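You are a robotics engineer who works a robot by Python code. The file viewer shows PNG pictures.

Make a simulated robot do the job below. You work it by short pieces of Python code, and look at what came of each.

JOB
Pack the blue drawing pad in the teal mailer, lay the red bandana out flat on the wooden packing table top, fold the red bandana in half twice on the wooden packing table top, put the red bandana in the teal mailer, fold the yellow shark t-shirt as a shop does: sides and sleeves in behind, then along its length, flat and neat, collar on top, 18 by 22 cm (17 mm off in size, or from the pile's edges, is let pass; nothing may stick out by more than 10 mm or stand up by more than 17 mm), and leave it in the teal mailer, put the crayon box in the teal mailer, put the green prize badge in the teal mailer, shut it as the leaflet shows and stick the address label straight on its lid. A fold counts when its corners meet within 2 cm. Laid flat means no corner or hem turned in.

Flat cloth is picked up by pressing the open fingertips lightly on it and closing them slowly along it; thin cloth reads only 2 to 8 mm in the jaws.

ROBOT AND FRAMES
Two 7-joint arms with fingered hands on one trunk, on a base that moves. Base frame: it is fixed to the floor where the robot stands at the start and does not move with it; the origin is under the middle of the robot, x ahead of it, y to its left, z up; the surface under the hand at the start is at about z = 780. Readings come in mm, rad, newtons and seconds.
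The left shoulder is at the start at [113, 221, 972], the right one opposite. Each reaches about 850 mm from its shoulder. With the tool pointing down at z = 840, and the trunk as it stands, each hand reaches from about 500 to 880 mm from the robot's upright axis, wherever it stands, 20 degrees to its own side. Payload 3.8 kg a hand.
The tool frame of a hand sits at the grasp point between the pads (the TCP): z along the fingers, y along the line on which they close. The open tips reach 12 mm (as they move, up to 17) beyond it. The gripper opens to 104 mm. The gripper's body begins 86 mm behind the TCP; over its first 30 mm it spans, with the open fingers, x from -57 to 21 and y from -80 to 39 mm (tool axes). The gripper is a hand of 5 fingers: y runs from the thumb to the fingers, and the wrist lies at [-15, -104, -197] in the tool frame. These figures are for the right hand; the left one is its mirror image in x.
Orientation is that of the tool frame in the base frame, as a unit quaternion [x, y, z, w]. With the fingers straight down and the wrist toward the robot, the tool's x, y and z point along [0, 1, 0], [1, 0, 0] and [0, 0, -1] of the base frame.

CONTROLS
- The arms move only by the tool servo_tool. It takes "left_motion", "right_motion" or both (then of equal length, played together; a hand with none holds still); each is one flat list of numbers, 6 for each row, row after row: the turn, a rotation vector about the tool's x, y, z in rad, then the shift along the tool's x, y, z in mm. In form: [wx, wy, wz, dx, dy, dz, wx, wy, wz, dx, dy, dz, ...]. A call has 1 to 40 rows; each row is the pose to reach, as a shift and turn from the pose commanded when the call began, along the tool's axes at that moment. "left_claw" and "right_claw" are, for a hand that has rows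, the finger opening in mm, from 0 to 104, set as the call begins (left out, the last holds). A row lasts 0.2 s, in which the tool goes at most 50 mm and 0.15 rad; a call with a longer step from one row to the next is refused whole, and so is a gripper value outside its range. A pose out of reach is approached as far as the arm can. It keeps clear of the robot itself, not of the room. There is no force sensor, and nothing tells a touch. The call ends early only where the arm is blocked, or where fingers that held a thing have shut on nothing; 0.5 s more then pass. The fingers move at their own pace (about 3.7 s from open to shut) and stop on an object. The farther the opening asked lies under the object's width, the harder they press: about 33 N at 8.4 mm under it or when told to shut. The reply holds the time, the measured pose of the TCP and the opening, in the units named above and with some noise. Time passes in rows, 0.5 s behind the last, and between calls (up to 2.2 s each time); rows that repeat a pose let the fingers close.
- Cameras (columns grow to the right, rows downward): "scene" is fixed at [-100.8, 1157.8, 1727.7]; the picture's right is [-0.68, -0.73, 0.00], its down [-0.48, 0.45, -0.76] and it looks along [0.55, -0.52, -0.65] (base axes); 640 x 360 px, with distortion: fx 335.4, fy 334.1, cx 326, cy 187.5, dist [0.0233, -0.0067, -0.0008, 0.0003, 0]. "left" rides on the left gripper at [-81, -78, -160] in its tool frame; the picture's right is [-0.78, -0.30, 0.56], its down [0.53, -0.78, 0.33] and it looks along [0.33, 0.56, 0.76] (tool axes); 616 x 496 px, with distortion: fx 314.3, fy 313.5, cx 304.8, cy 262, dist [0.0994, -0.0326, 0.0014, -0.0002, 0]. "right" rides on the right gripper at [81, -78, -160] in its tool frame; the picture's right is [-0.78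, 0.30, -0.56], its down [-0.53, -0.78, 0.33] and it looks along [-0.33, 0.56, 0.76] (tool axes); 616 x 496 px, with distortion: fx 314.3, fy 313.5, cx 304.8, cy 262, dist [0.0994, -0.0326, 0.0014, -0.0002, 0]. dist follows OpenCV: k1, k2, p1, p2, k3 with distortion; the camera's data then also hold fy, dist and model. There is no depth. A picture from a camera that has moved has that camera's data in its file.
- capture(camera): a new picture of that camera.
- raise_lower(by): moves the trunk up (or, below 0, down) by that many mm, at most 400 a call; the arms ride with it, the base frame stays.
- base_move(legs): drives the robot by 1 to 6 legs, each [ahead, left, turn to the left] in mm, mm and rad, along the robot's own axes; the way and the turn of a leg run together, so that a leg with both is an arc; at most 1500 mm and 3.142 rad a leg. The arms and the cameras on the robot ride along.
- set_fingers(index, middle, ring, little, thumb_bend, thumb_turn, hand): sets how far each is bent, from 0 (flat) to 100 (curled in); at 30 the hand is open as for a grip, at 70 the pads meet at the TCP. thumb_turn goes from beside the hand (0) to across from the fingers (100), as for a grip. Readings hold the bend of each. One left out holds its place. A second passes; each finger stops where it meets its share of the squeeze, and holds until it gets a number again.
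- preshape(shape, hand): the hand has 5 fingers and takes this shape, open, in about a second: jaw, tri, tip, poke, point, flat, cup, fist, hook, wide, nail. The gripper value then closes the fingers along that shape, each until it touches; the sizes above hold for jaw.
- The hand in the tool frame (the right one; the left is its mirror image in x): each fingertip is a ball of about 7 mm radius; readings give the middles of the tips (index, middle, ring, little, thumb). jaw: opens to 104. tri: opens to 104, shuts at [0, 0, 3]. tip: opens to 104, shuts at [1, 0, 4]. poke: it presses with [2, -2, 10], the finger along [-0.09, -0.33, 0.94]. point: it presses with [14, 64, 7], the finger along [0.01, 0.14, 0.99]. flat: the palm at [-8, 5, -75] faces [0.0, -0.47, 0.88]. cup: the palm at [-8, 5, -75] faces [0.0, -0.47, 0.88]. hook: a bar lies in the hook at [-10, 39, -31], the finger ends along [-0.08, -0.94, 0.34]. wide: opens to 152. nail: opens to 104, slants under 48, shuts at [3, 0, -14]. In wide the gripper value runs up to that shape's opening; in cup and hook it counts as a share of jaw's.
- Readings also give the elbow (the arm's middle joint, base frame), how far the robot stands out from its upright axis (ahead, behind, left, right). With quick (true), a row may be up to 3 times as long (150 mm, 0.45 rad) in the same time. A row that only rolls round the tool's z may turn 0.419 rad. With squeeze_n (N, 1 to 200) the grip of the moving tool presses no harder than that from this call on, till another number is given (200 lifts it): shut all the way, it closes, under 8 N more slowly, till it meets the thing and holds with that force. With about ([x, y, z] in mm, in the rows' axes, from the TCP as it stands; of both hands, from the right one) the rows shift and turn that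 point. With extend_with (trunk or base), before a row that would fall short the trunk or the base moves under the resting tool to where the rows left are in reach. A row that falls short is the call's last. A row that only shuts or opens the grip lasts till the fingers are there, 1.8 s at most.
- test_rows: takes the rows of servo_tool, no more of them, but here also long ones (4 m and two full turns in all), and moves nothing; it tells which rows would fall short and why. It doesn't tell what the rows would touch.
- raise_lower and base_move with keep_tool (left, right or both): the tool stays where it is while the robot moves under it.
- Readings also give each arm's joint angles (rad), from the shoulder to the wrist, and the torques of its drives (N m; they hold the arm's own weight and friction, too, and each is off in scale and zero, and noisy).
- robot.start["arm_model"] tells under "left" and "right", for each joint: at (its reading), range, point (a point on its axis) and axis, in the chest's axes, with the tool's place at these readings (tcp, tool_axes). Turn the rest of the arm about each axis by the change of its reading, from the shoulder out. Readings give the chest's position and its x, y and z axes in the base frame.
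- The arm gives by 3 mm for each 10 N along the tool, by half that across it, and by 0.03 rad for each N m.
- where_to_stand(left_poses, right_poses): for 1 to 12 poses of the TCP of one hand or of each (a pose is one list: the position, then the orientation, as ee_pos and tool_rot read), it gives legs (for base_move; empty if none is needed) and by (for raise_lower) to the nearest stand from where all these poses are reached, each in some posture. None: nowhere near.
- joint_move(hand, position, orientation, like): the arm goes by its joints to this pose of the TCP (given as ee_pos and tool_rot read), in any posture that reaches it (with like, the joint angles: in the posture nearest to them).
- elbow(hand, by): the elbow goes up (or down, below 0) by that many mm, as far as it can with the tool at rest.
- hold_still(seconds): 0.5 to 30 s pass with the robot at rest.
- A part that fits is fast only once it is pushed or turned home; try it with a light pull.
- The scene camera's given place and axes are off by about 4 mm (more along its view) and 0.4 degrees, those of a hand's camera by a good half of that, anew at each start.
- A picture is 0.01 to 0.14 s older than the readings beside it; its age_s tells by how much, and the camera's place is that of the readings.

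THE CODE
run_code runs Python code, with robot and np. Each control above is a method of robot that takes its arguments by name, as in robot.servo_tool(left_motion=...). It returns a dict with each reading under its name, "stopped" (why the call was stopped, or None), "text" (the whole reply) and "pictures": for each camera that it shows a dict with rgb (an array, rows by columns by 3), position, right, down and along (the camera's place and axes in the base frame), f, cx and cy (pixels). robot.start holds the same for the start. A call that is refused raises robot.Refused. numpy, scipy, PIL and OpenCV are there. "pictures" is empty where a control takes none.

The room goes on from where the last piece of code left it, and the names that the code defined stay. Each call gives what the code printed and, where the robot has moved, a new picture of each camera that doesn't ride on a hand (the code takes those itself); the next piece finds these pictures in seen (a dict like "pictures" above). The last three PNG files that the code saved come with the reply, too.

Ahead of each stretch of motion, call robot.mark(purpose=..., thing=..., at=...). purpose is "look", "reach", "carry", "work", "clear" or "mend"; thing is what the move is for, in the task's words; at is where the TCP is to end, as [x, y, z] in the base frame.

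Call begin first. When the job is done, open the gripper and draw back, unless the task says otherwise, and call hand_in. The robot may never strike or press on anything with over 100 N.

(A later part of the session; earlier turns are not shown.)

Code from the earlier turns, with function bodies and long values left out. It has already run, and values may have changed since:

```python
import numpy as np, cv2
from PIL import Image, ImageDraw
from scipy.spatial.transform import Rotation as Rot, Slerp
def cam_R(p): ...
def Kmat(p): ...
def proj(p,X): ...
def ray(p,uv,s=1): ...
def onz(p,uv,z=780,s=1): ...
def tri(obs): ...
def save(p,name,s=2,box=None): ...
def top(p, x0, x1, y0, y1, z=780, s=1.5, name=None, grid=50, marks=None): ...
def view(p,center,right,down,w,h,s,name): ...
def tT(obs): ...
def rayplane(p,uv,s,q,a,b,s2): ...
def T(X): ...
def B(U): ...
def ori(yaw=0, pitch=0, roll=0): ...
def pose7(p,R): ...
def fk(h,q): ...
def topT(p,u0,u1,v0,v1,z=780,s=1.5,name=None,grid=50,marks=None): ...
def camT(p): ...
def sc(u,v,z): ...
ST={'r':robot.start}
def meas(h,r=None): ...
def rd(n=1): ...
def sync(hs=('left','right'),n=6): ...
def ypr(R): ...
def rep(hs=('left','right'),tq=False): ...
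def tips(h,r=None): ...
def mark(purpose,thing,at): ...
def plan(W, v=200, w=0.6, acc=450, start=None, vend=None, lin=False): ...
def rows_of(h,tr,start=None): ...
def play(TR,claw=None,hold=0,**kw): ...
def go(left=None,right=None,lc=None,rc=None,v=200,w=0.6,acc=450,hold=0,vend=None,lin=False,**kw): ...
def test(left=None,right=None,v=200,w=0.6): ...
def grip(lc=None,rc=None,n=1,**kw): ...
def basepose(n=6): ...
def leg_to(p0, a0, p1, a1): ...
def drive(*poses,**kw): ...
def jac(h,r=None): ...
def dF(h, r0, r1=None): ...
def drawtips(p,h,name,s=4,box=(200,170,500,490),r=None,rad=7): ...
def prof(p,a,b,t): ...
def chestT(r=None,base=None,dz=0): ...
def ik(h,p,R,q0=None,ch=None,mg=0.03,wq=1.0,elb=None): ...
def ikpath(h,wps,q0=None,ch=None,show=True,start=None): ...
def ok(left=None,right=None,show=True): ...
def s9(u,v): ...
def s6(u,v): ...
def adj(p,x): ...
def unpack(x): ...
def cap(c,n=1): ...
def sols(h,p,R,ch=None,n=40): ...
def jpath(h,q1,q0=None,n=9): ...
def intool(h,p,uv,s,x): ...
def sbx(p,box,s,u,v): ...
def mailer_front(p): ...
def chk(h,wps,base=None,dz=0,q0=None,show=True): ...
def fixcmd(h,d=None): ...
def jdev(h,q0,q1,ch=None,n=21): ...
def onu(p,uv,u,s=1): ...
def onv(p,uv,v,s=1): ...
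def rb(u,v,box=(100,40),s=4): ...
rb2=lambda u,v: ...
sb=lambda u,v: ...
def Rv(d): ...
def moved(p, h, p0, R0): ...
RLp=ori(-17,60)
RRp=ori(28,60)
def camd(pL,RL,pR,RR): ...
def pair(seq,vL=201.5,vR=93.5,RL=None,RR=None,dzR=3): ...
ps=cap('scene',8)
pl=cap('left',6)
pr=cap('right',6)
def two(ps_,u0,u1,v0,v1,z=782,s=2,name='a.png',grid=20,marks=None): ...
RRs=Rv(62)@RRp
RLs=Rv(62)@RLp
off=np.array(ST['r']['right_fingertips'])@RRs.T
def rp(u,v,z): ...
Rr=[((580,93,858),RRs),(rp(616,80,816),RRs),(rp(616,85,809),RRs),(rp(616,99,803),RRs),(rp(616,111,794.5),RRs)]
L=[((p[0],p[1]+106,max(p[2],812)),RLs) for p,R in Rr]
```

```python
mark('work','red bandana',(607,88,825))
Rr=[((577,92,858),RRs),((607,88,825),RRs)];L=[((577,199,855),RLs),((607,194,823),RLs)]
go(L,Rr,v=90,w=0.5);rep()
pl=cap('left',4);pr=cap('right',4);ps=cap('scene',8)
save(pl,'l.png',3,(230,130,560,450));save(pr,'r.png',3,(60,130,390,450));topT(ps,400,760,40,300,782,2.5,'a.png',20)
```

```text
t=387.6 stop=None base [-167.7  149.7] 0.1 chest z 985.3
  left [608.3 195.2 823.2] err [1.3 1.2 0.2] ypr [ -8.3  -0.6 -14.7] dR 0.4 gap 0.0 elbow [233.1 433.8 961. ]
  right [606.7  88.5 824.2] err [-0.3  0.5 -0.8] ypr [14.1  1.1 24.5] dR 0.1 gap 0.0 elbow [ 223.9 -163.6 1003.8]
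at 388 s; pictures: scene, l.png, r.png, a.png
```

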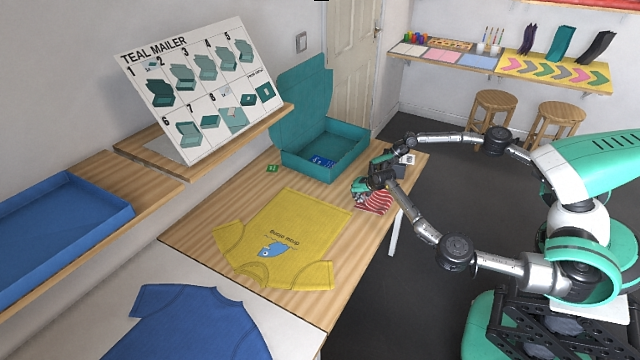

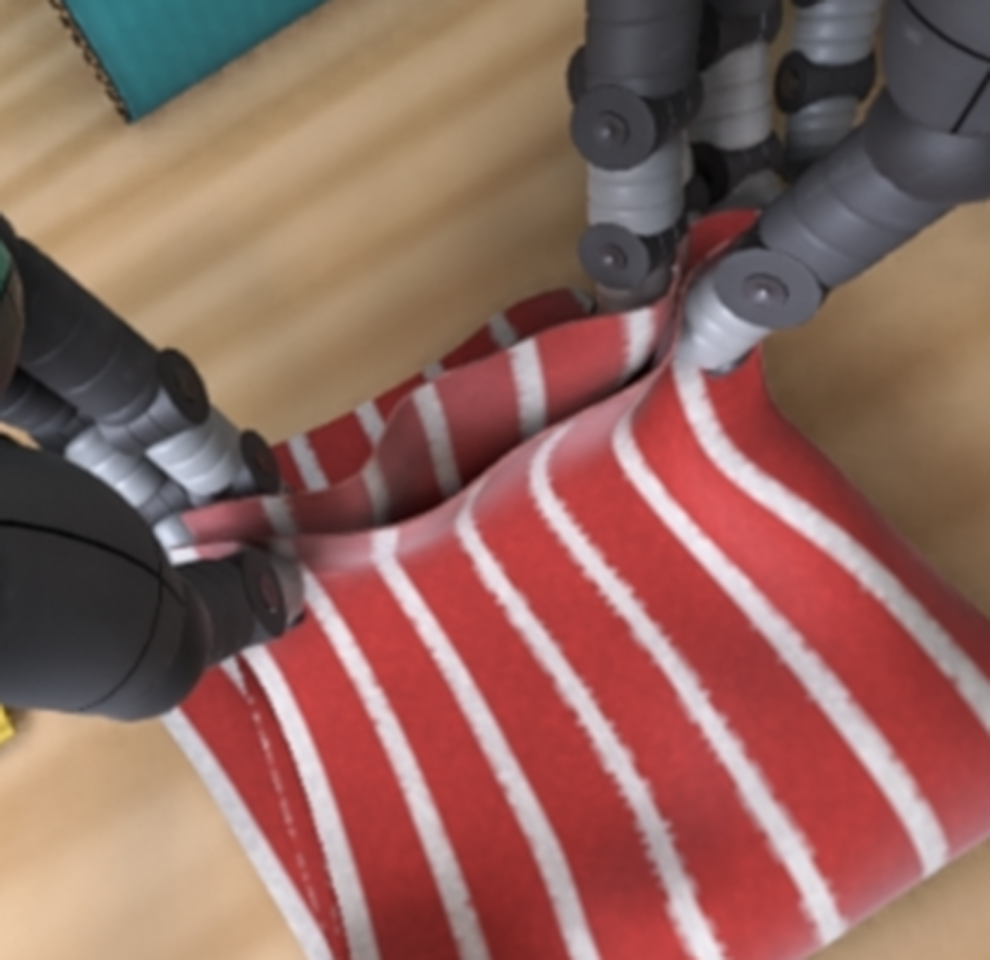

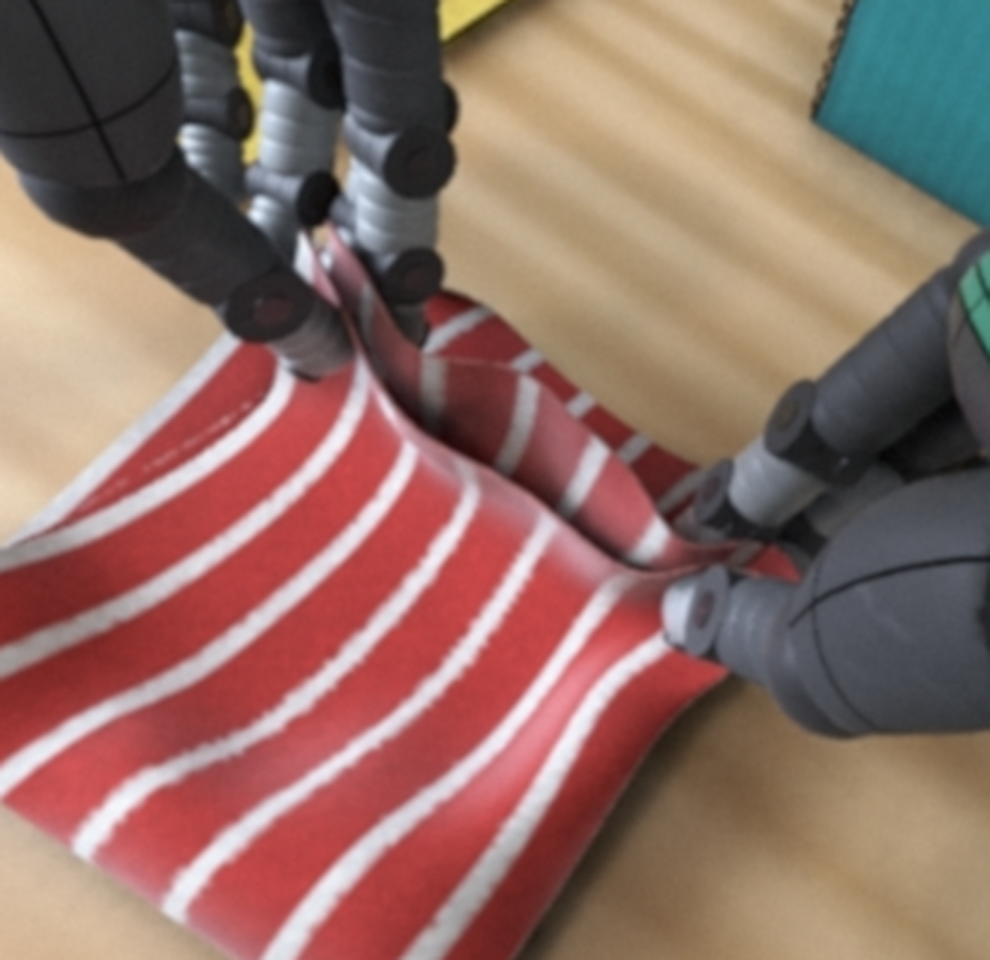

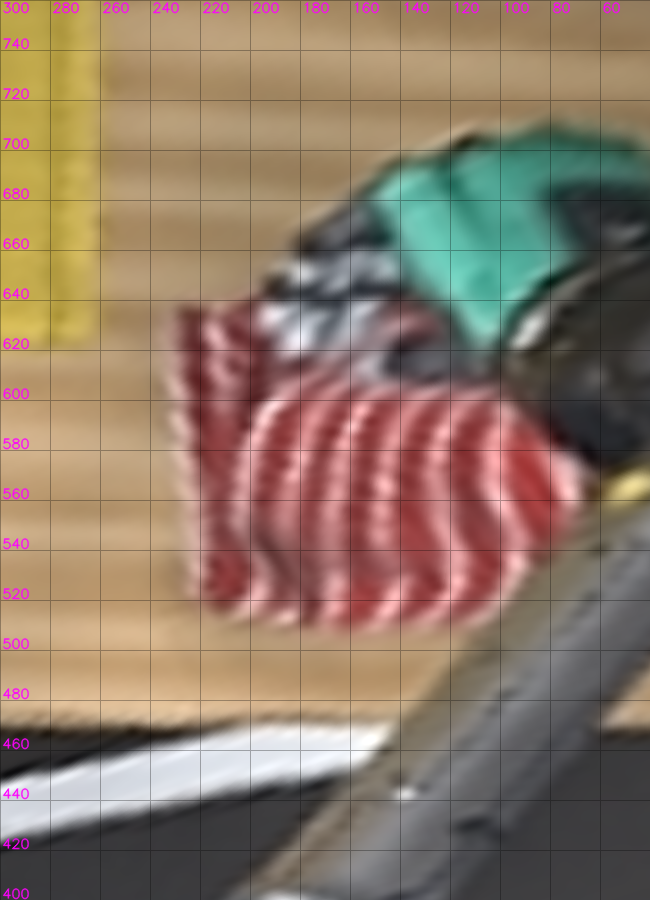

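```python
mark('work','red bandana',(608,120,803))
Rr=[((608,93,817),RRs),((608,107,811),RRs),((608,120,803),RRs)];L=[((608,199,818),RLs),((608,213,814),RLs),((608,226,812),RLs)]
assert ok(L,Rr);r0=ST['r']
go(L,Rr,v=30,w=0.5);rep();print(dF('right',r0))
pl=cap('left',4);pr=cap('right',4);ps=cap('scene',8)
save(pl,'l.png',3,(230,130,560,450));save(pr,'r.png',3,(60,130,390,450));topT(ps,400,760,40,300,782,2.5,'a.png',20)
```

```text
t=389.3 stop=None base [-167.7  149.7] 0.1 chest z 985.3
  left [608.9 227.8 811.9] err [ 0.9  1.8 -0.1] ypr [ -8.1  -0.7 -14.7] dR 0.4 gap 0.0 elbow [227.2 455.6 952.1]
  right [607.8 120.1 802.3] err [-0.2  0.1 -0.7] ypr [14.1  1.2 24.5] dR 0.1 gap 0.0 elbow [ 230.5 -142.9  994. ]
[-0.3 -0.4  1.6]
at 389 s; pictures: scene, l.png, r.png, a.png
```

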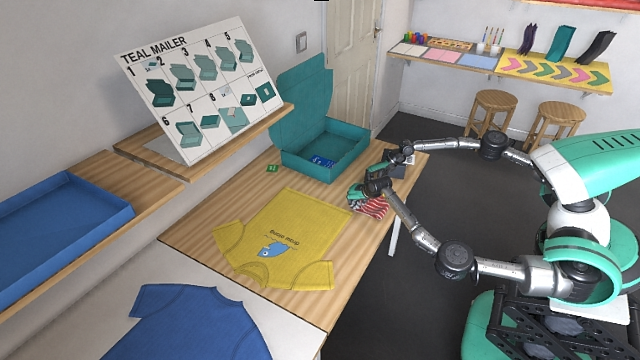

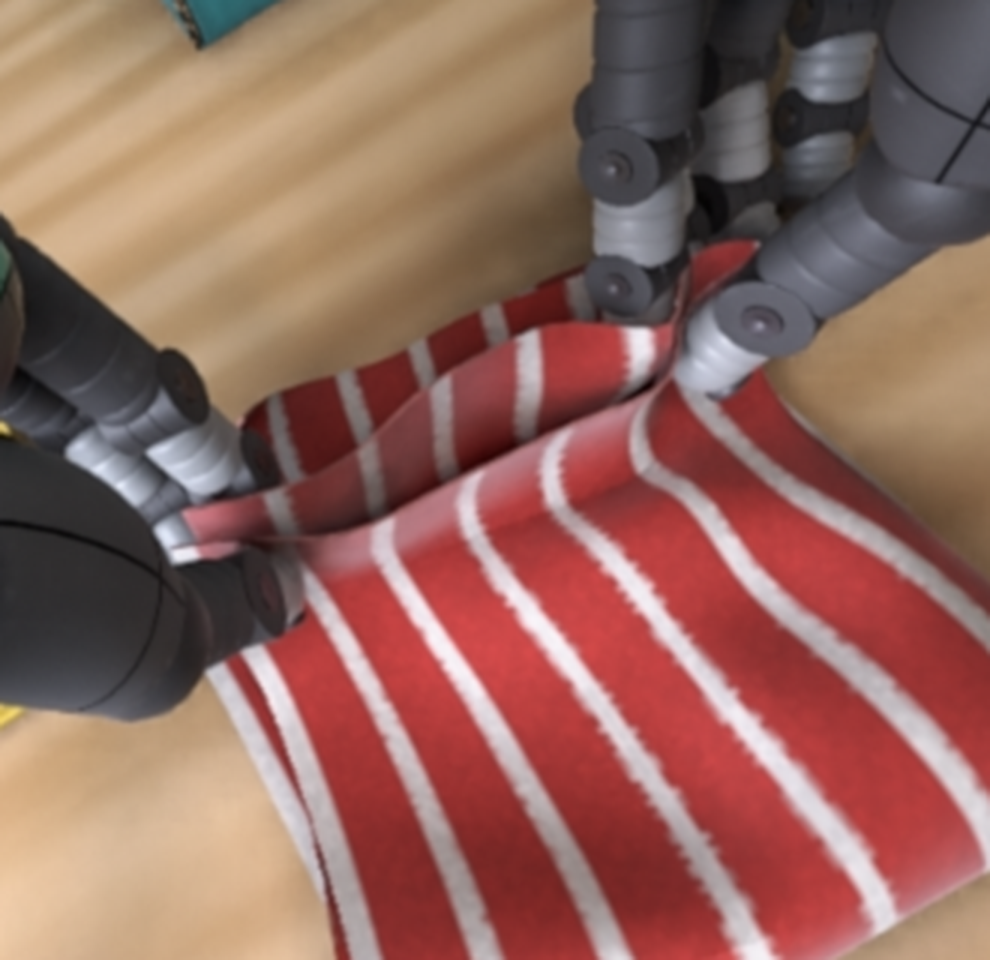

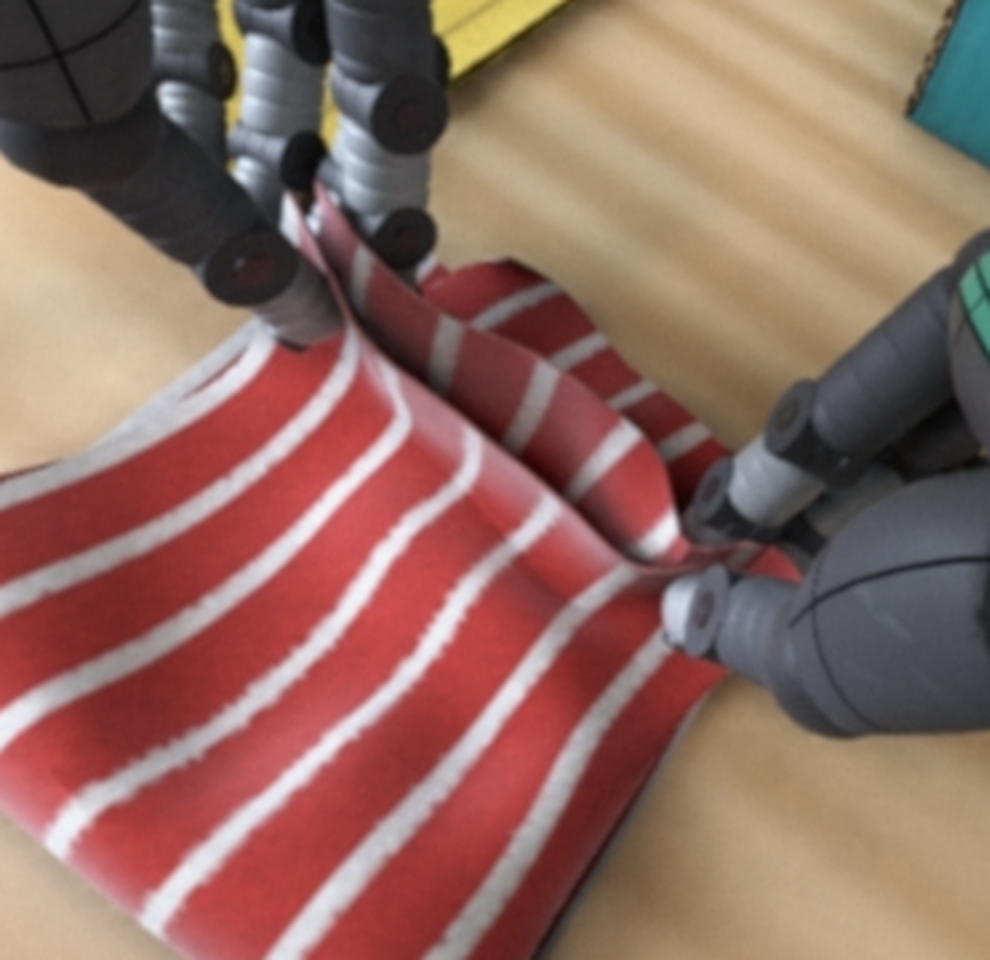

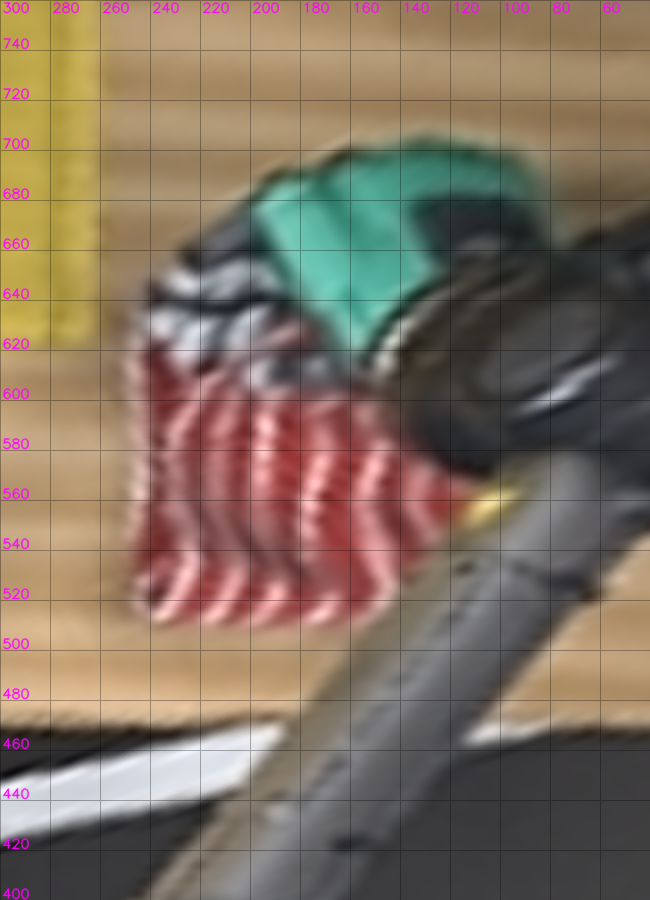

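```python
pl=cap('left',6);pr=cap('right',6)
two([pl,pr],560,680,80,280,782,3,'a.png',20,None)
save(pr,'r.png',8,(160,190,310,300));save(ps,'s.png',12,(340,185,400,230))
```

```text
at 389 s; pictures: a.png, r.png, s.png
```

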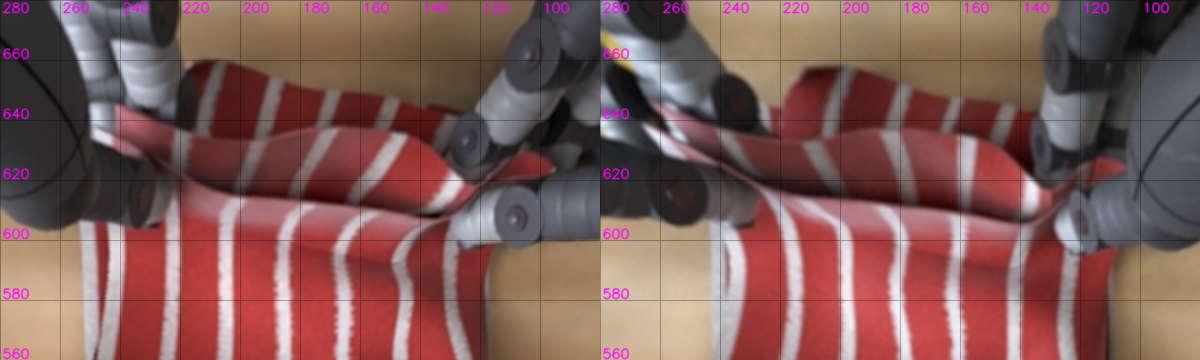

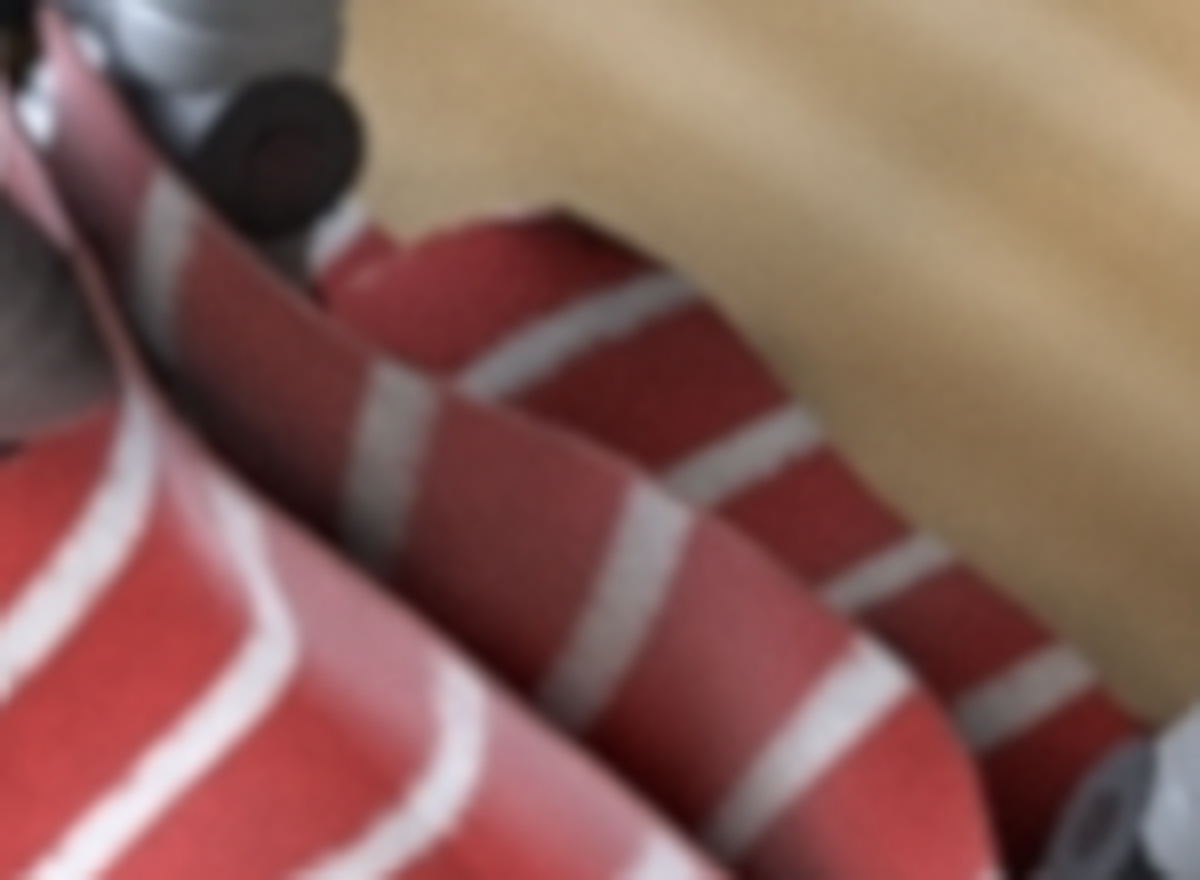

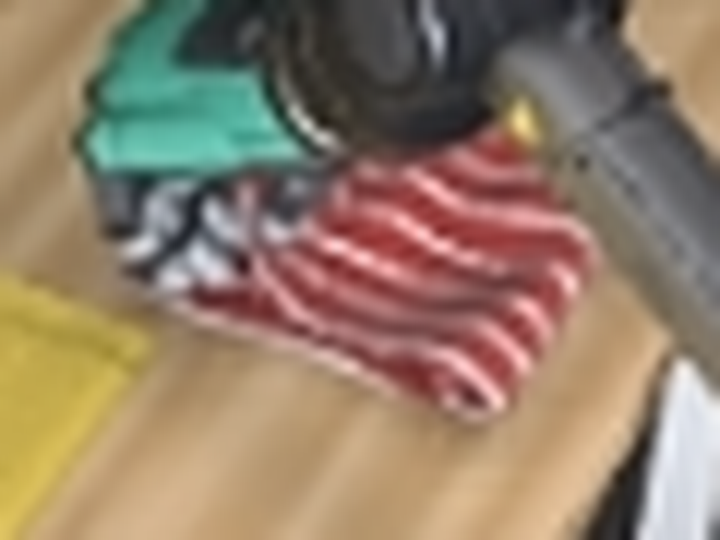

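```python
Ru=lambda a:Rot.from_euler('x',a,degrees=True).as_matrix()
RLq=Ru(-13)@RLs;o=np.array(ST['r']['left_fingertips'])@RLq.T;print(o)
zp=778.5+1+7-o[2,2]-1.5;print(zp)
mark('work','red bandana',(604,224,zp))
L=[((604,224,zp+5),RLq),((604,224,zp),RLq)]
assert ok(L,None);r0=ST['r']
go(L,None,v=30,w=0.4);rep();print(dF('left',r0),tips('left'))
pl=cap('left',4);pr=cap('right',4);ps=cap('scene',8)
save(pl,'l.png',3,(230,130,560,450));save(pr,'r.png',3,(60,130,390,450));save(ps,'s.png',12,(340,185,400,230))
```

```text
[[  3.5  -9.2  -1.2]
 [  6.    6.8  -8.1]
 [  3.9  23.5 -12.5]
 [  9.6  42.6  -9.4]
 [ -8.5  -0.6  -2.4]]
797.5494660108509
t=390.9 stop=None base [-167.7  149.7] 0.1 chest z 984.1
  left [604.8 225.4 799.6] err [0.8 1.4 2.1] ypr [ -8.6   1.2 -27.7] dR 0.4 gap 0.0 elbow [216.2 480.  924.9]
  right [607.4 119.8 802.1] err [-0.6 -0.2 -0.9] ypr [14.1  1.1 24.5] dR 0.1 gap 0.0 elbow [ 231.2 -144.1  993.1]
[ 2.2 -0.4  2.6] [[608.3 216.2 798.4]
 [610.5 232.  791. ]
 [607.9 249.1 786.7]
 [614.1 268.1 790.3]
 [598.3 225.  797.6]]
at 391 s; pictures: scene, l.png, r.png, s.png
```

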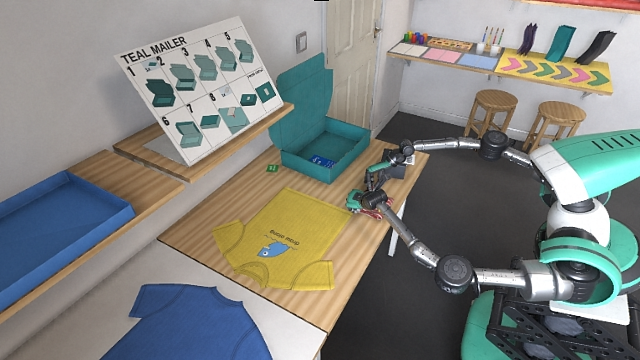

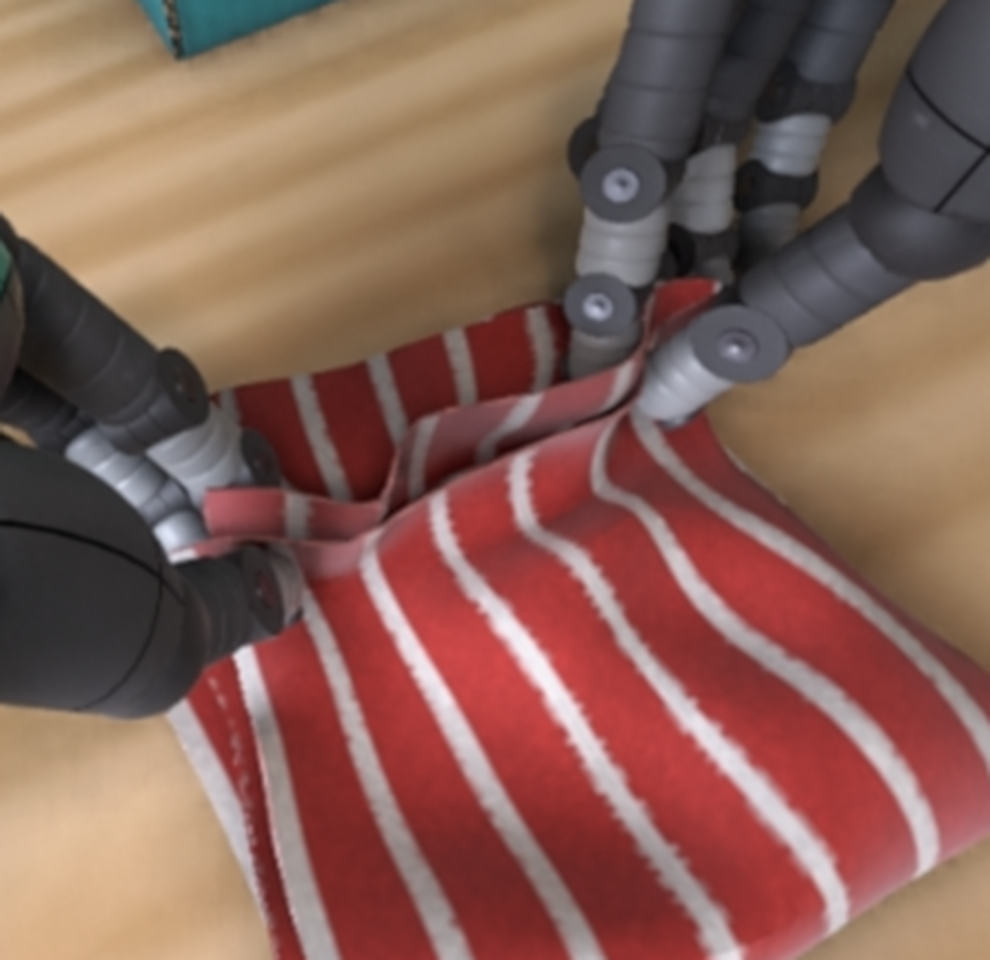

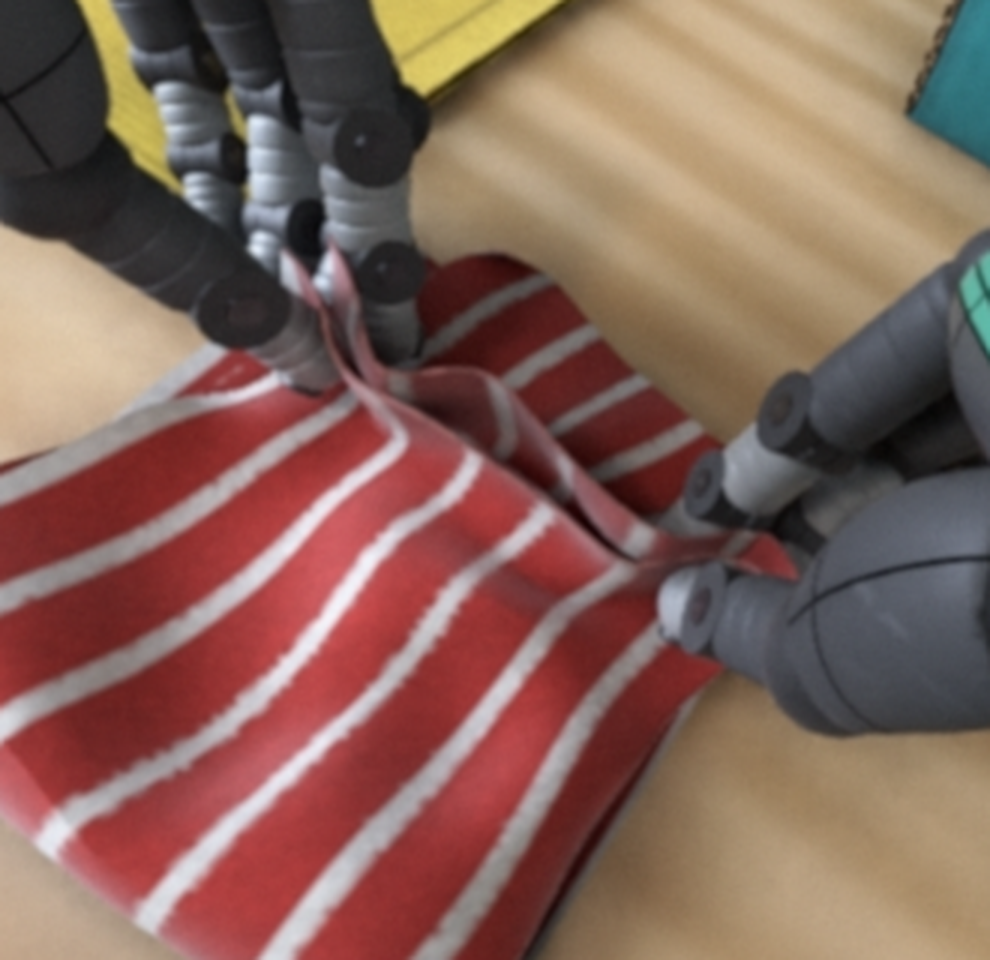

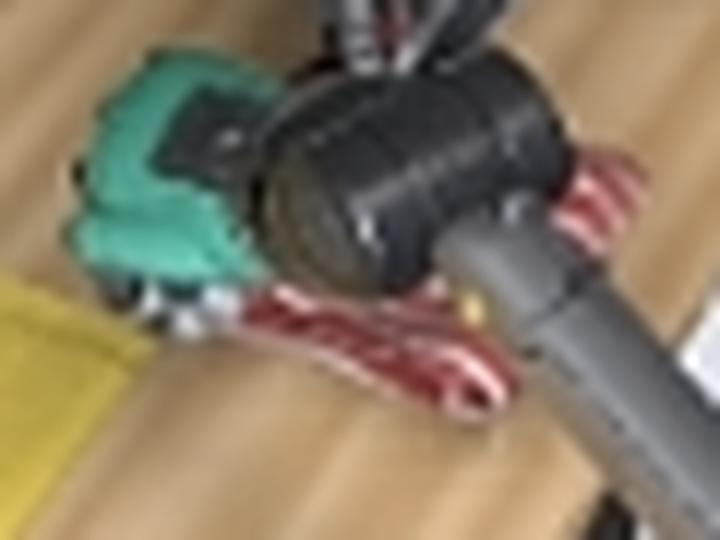

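```python
mark('work','red bandana',(608,140,804))
go(None,[((608,140,804),RRs)],v=25);rep()
pl=cap('left',4);pr=cap('right',4);ps=cap('scene',8)
save(pl,'l.png',3,(230,130,560,450));save(pr,'r.png',3,(60,130,390,450));two([pl,pr],540,680,80,280,782,3,'a.png',20,None)
```

```text
t=392.5 stop=None base [-167.7  149.7] 0.1 chest z 984.0
  left [604.9 225.4 799.5] err [0.9 1.4 2. ] ypr [ -8.5   1.1 -27.7] dR 0.4 gap 0.0 elbow [216.2 480.  926.1]
  right [607.4 139.4 803.3] err [-0.6 -0.6 -0.7] ypr [14.1  1.1 24.4] dR 0.1 gap 0.0 elbow [ 234.4 -130.5  993. ]
at 393 s; pictures: scene, r.png, t_.png, a.png
```

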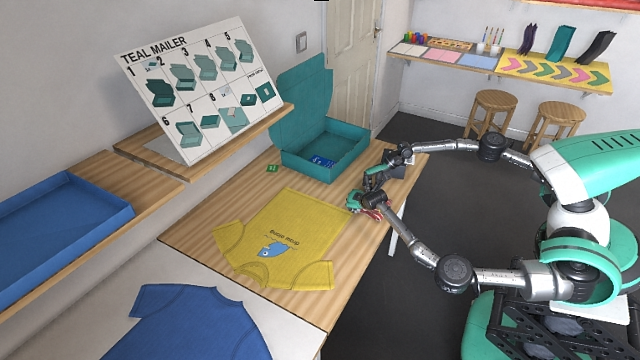

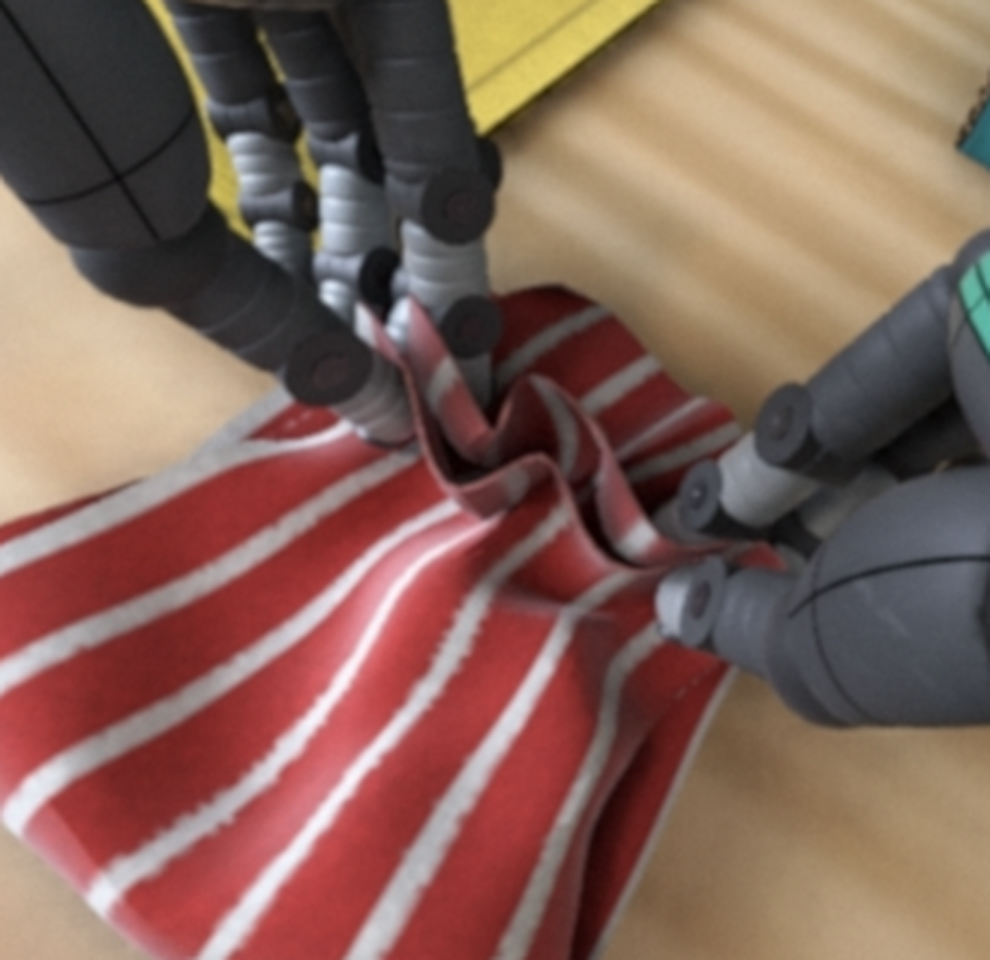

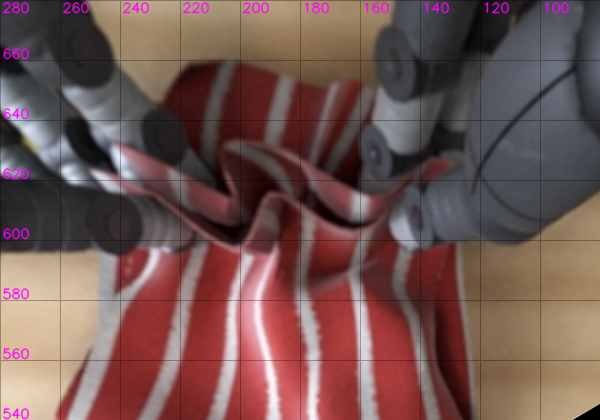

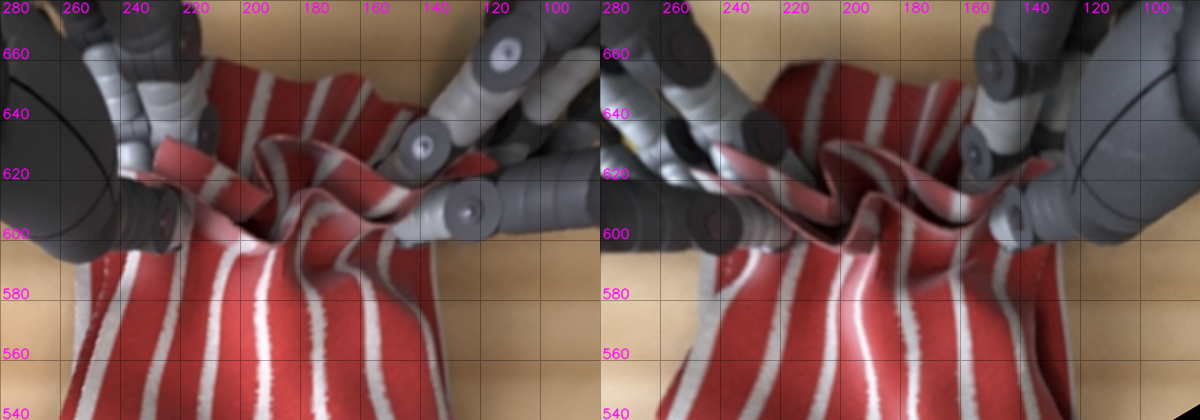

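```python
mark('work','red bandana',(608,122,812))
go(None,[((608,140,800.5),RRs),((608,125,800.5),RRs)],v=25,lin=True);rep()
go(None,[((604,120,815),RRs)],v=40)
pl=cap('left',4);pr=cap('right',4);ps=cap('scene',8)
two([pl,pr],540,680,80,280,782,3,'a.png',20,None);save(pl,'l.png',3,(230,130,560,450));save(pr,'r.png',3,(60,130,390,450))
```

```text
t=393.9 stop=None base [-167.7  149.7] 0.1 chest z 986.4
  left [604.5 225.6 799.5] err [0.5 1.6 2. ] ypr [ -8.5   1.1 -27.7] dR 0.4 gap 0.0 elbow [214.9 479.3 927. ]
  right [607.6 125.9 801.3] err [-0.4  0.9  0.8] ypr [14.1  1.1 24.5] dR 0.1 gap 0.0 elbow [ 231.9 -138.1  995.2]
at 395 s; pictures: scene, a.png, l.png, r.png
```

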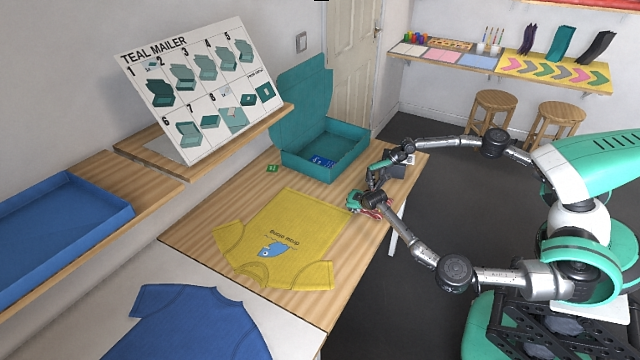

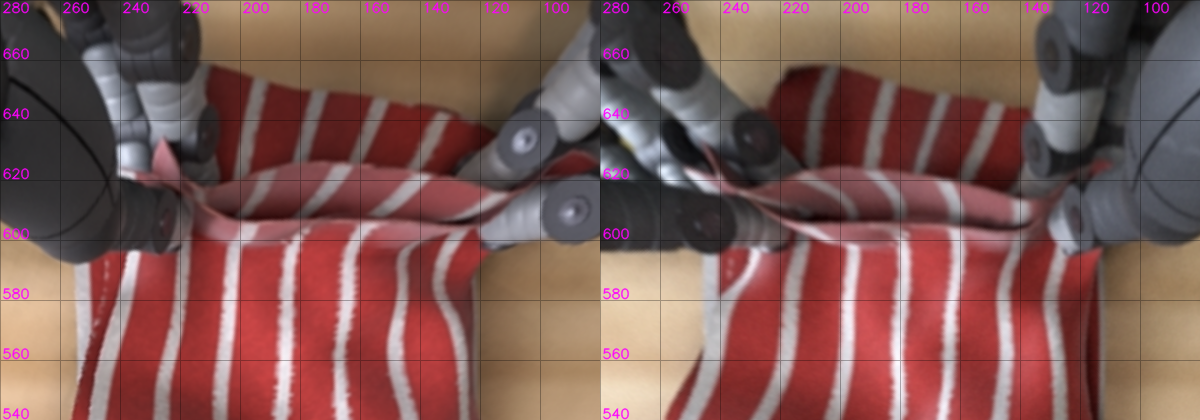

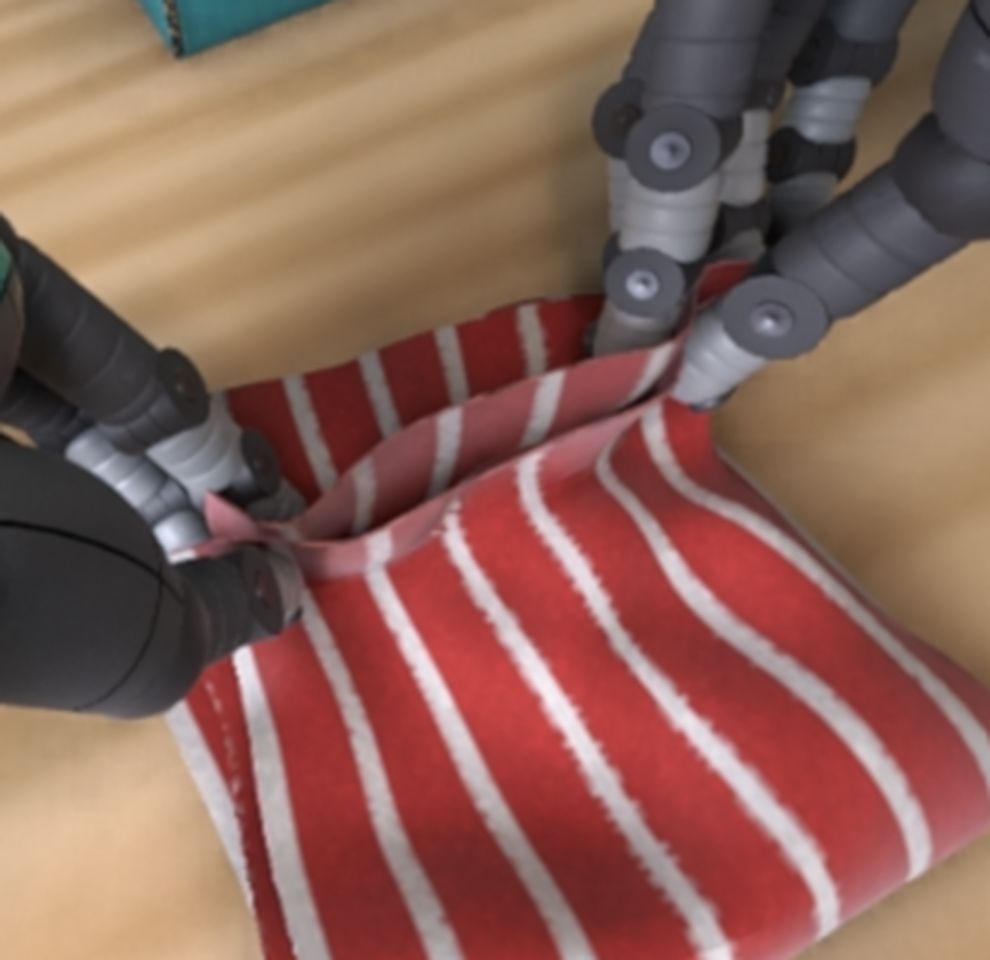

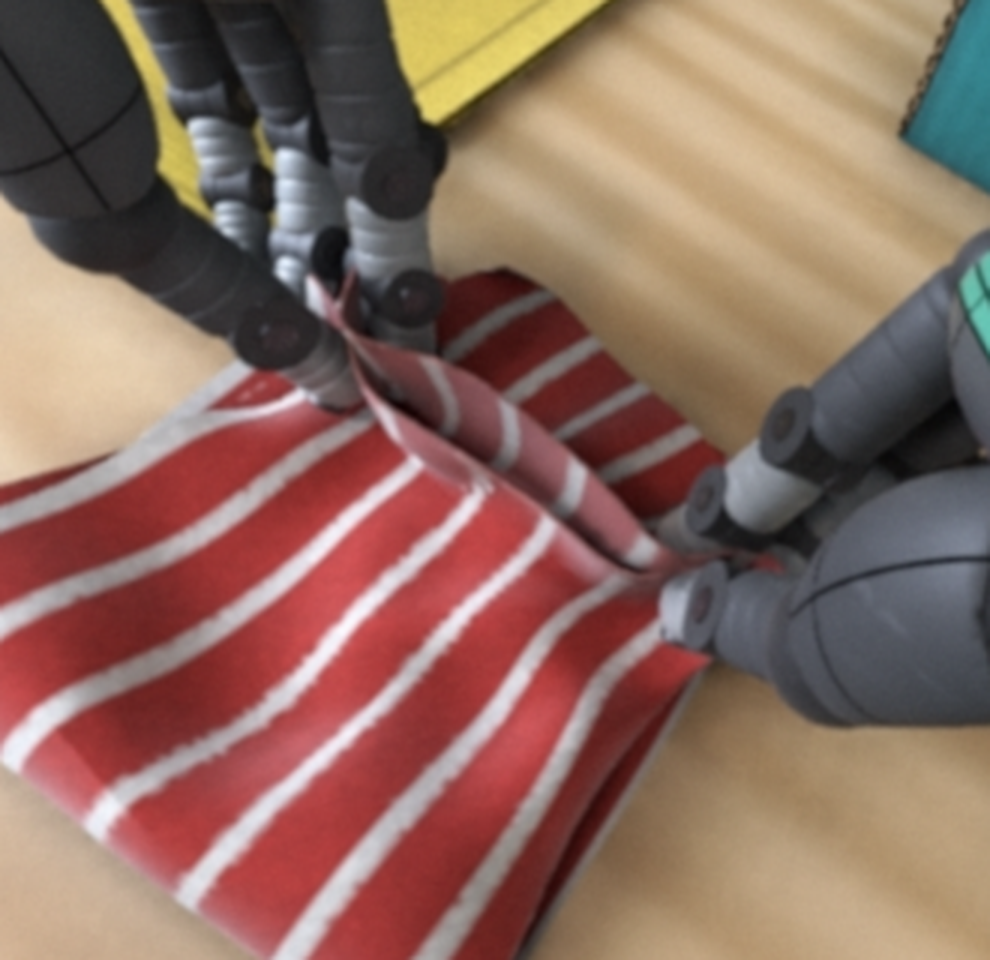

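```python
for bs in (-120,-95,-70):
    print('base',bs)
    L2,R2=pair([(462,787,0),(459,760,0),(480,850,20),(600,900,55),(690,815,80)],vL=200,vR=92)
    chk('left',L2,base=(bs,150,0));chk('right',R2,base=(bs,150,0))
    chk('left',[((712,195,800),ori(0,0)),((712,90,915),ori(0,0)),((712,200,805),ori(0,0))],base=(bs,150,0))
```

```text
base -120
left (-120, 150, 0) [0.0, 0.0, 0.0, 0.0, 42.9] [1.94, -0.07, -0.77, 0.19, 1.01, -1.27, 0.19] [283.9 331.3 992.6]
right (-120, 150, 0) [0.0, 0.0, 11.5, 0.0, 40.8] [2.06, 0.01, -2.26, 0.19, 2.73, -1.14, 0.05] [286.4 -50.6 985.9]
left (-120, 150, 0) [10.2, 49.7, 9.4] [1.96, -0.15, -1.26, 0.19, 1.04, -1.02, 0.4] [278.  299.1 985.3]
base -95
left (-95, 150, 0) [0.0, 0.0, 0.0, 0.0, 23.0] [1.94, -0.08, -0.69, 0.19, 0.93, -1.32, 0.19] [308.6 330.  994. ]
right (-95, 150, 0) [0.0, 0.0, 14.4, 0.0, 20.7] [2.05, 0.01, -2.18, 0.19, 2.65, -1.19, 0.05] [311.4 -50.3 987.1]
left (-95, 150, 0) [0.0, 31.3, 9.8] [1.99, -0.22, -1.43, 0.07, 1.24, -1.03, 0.35] [296.9 279.1 989.8]
base -70
left (-70, 150, 0) [0.0, 0.0, 0.0, 0.0, 3.1] [1.95, -0.08, -0.78, 0.2, 1.02, -1.36, 0.2] [333.4 329.  994.9]
right (-70, 150, 0) [0.0, 0.0, 16.6, 0.0, 0.8] [2.07, 0.02, -2.19, 0.22, 2.66, -1.22, 0.06] [336.3 -52.7 990.3]
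left (-70, 150, 0) [0.0, 13.2, 29.6] [2.0, -0.23, -1.37, 0.07, 1.18, -1.08, 0.35] [320.7 276.2 993. ]
at 395 s; pictures: none, as the robot has not moved
```

```python
TB={'left':778.7,'right':782.5}
def zc(h,R,cl=1.5,press=1.5): return TB[h]+cl+7-(np.array(ST['r'][h+'_fingertips'])@R.T)[:,2].min()-press
L=[];Rr=[]
for s in (0,0.25,0.5,0.75,1):
    RL_=Ru(-13*(1-s))@Rv(62-20*s)@RLp;RR_=Rv(62-20*s)@RRp
    L.append(((604+76*s,224-33*s,zc('left',RL_)),RL_));Rr.append(((604+76*s,123-37*s,zc('right',RR_,1,2)),RR_))
print([np.round(p,1) for p,R in L+Rr])
assert ok(L,Rr)
mark('mend','red bandana',L[-1][0])
go(L,Rr,v=70,w=0.4);rep()
pl=cap('left',4);pr=cap('right',4);ps=cap('scene',8)
two([pl,pr,ps],540,760,40,260,782,2,'a.png',20,None)
```

```text
[array([604. , 224. , 798.7]), array([623. , 215.8, 797. ]), array([642. , 207.5, 795.2]), array([661. , 199.2, 793.4]), array([680. , 191. , 791.4]), array([604. , 123. , 800.6]), array([623. , 113.8, 800.1]), array([642. , 104.5, 799.5]), array([661. ,  95.2, 798.9]), array([680. ,  86. , 798.2])]
t=397.2 stop=None base [-167.7  149.7] 0.1 chest z 986.4
  left [679.7 192.1 795.4] err [-0.3  1.1  4. ] ypr [-12.6  19.5 -11.3] dR 0.3 gap 0.0 elbow [234.1 414.5 933. ]
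  right [678.6  86.4 800.9] err [-1.4  0.4  2.7] ypr [21.7 21.4 18.4] dR 0.3 gap 0.0 elbow [ 232.6 -136.3  958. ]
at 397 s; pictures: scene, t_.png, a.png
```

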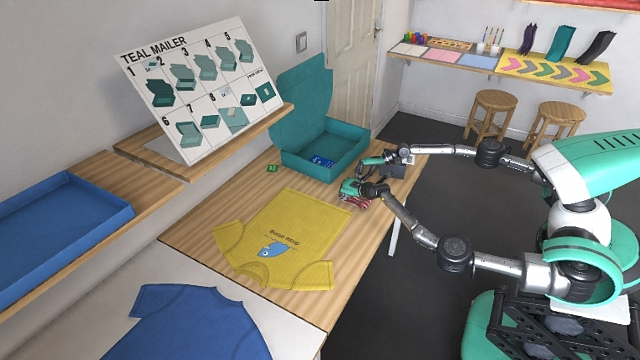

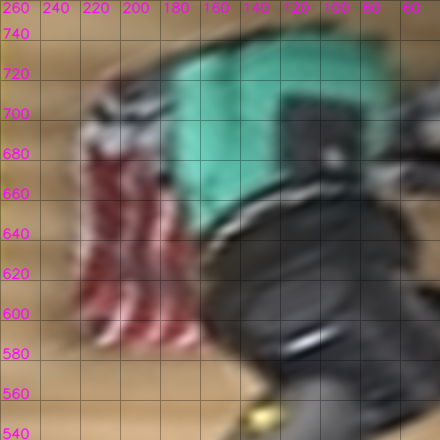

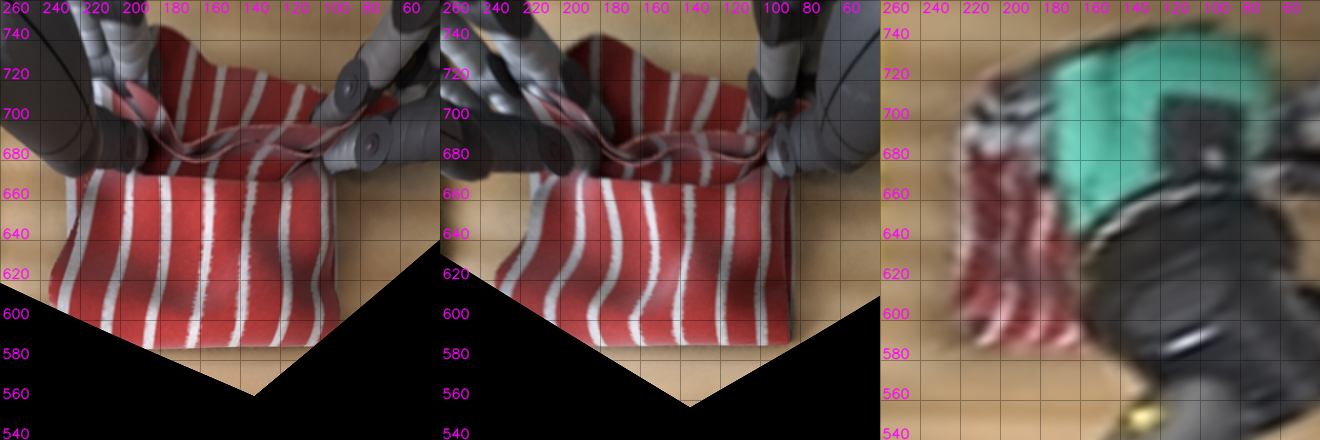

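```python
mark('mend','red bandana',(461,195,790))
L,Rr=pair([(676,825,42),(632,882,40),(572,898,35),(520,878,28)],vL=194,vR=88)
assert ok(L,Rr)
go(L,Rr,v=130,w=0.5);rep()
pl=cap('left',4);pr=cap('right',4);ps=cap('scene',8)
save(pl,'l.png',1.6);save(pr,'r.png',1.6);topT(ps,440,780,40,280,782,2.5,'a.png',20)
```

```text
t=399.8 stop=None base [-167.7  149.7] 0.1 chest z 985.0
  left [520.7 195.2 877.8] err [ 0.7  1.2 -0.2] ypr [-14.6  33.1  -7.7] dR 0.6 gap 0.0 elbow [173.6 553.5 933.8]
  right [520.2  88.  880.5] err [ 0.2  0.  -0.5] ypr [25.  34.9 12.9] dR 0.2 gap 0.0 elbow [ 146.2 -281.8 1013.1]
at 400 s; pictures: scene, l.png, r.png, a.png
```

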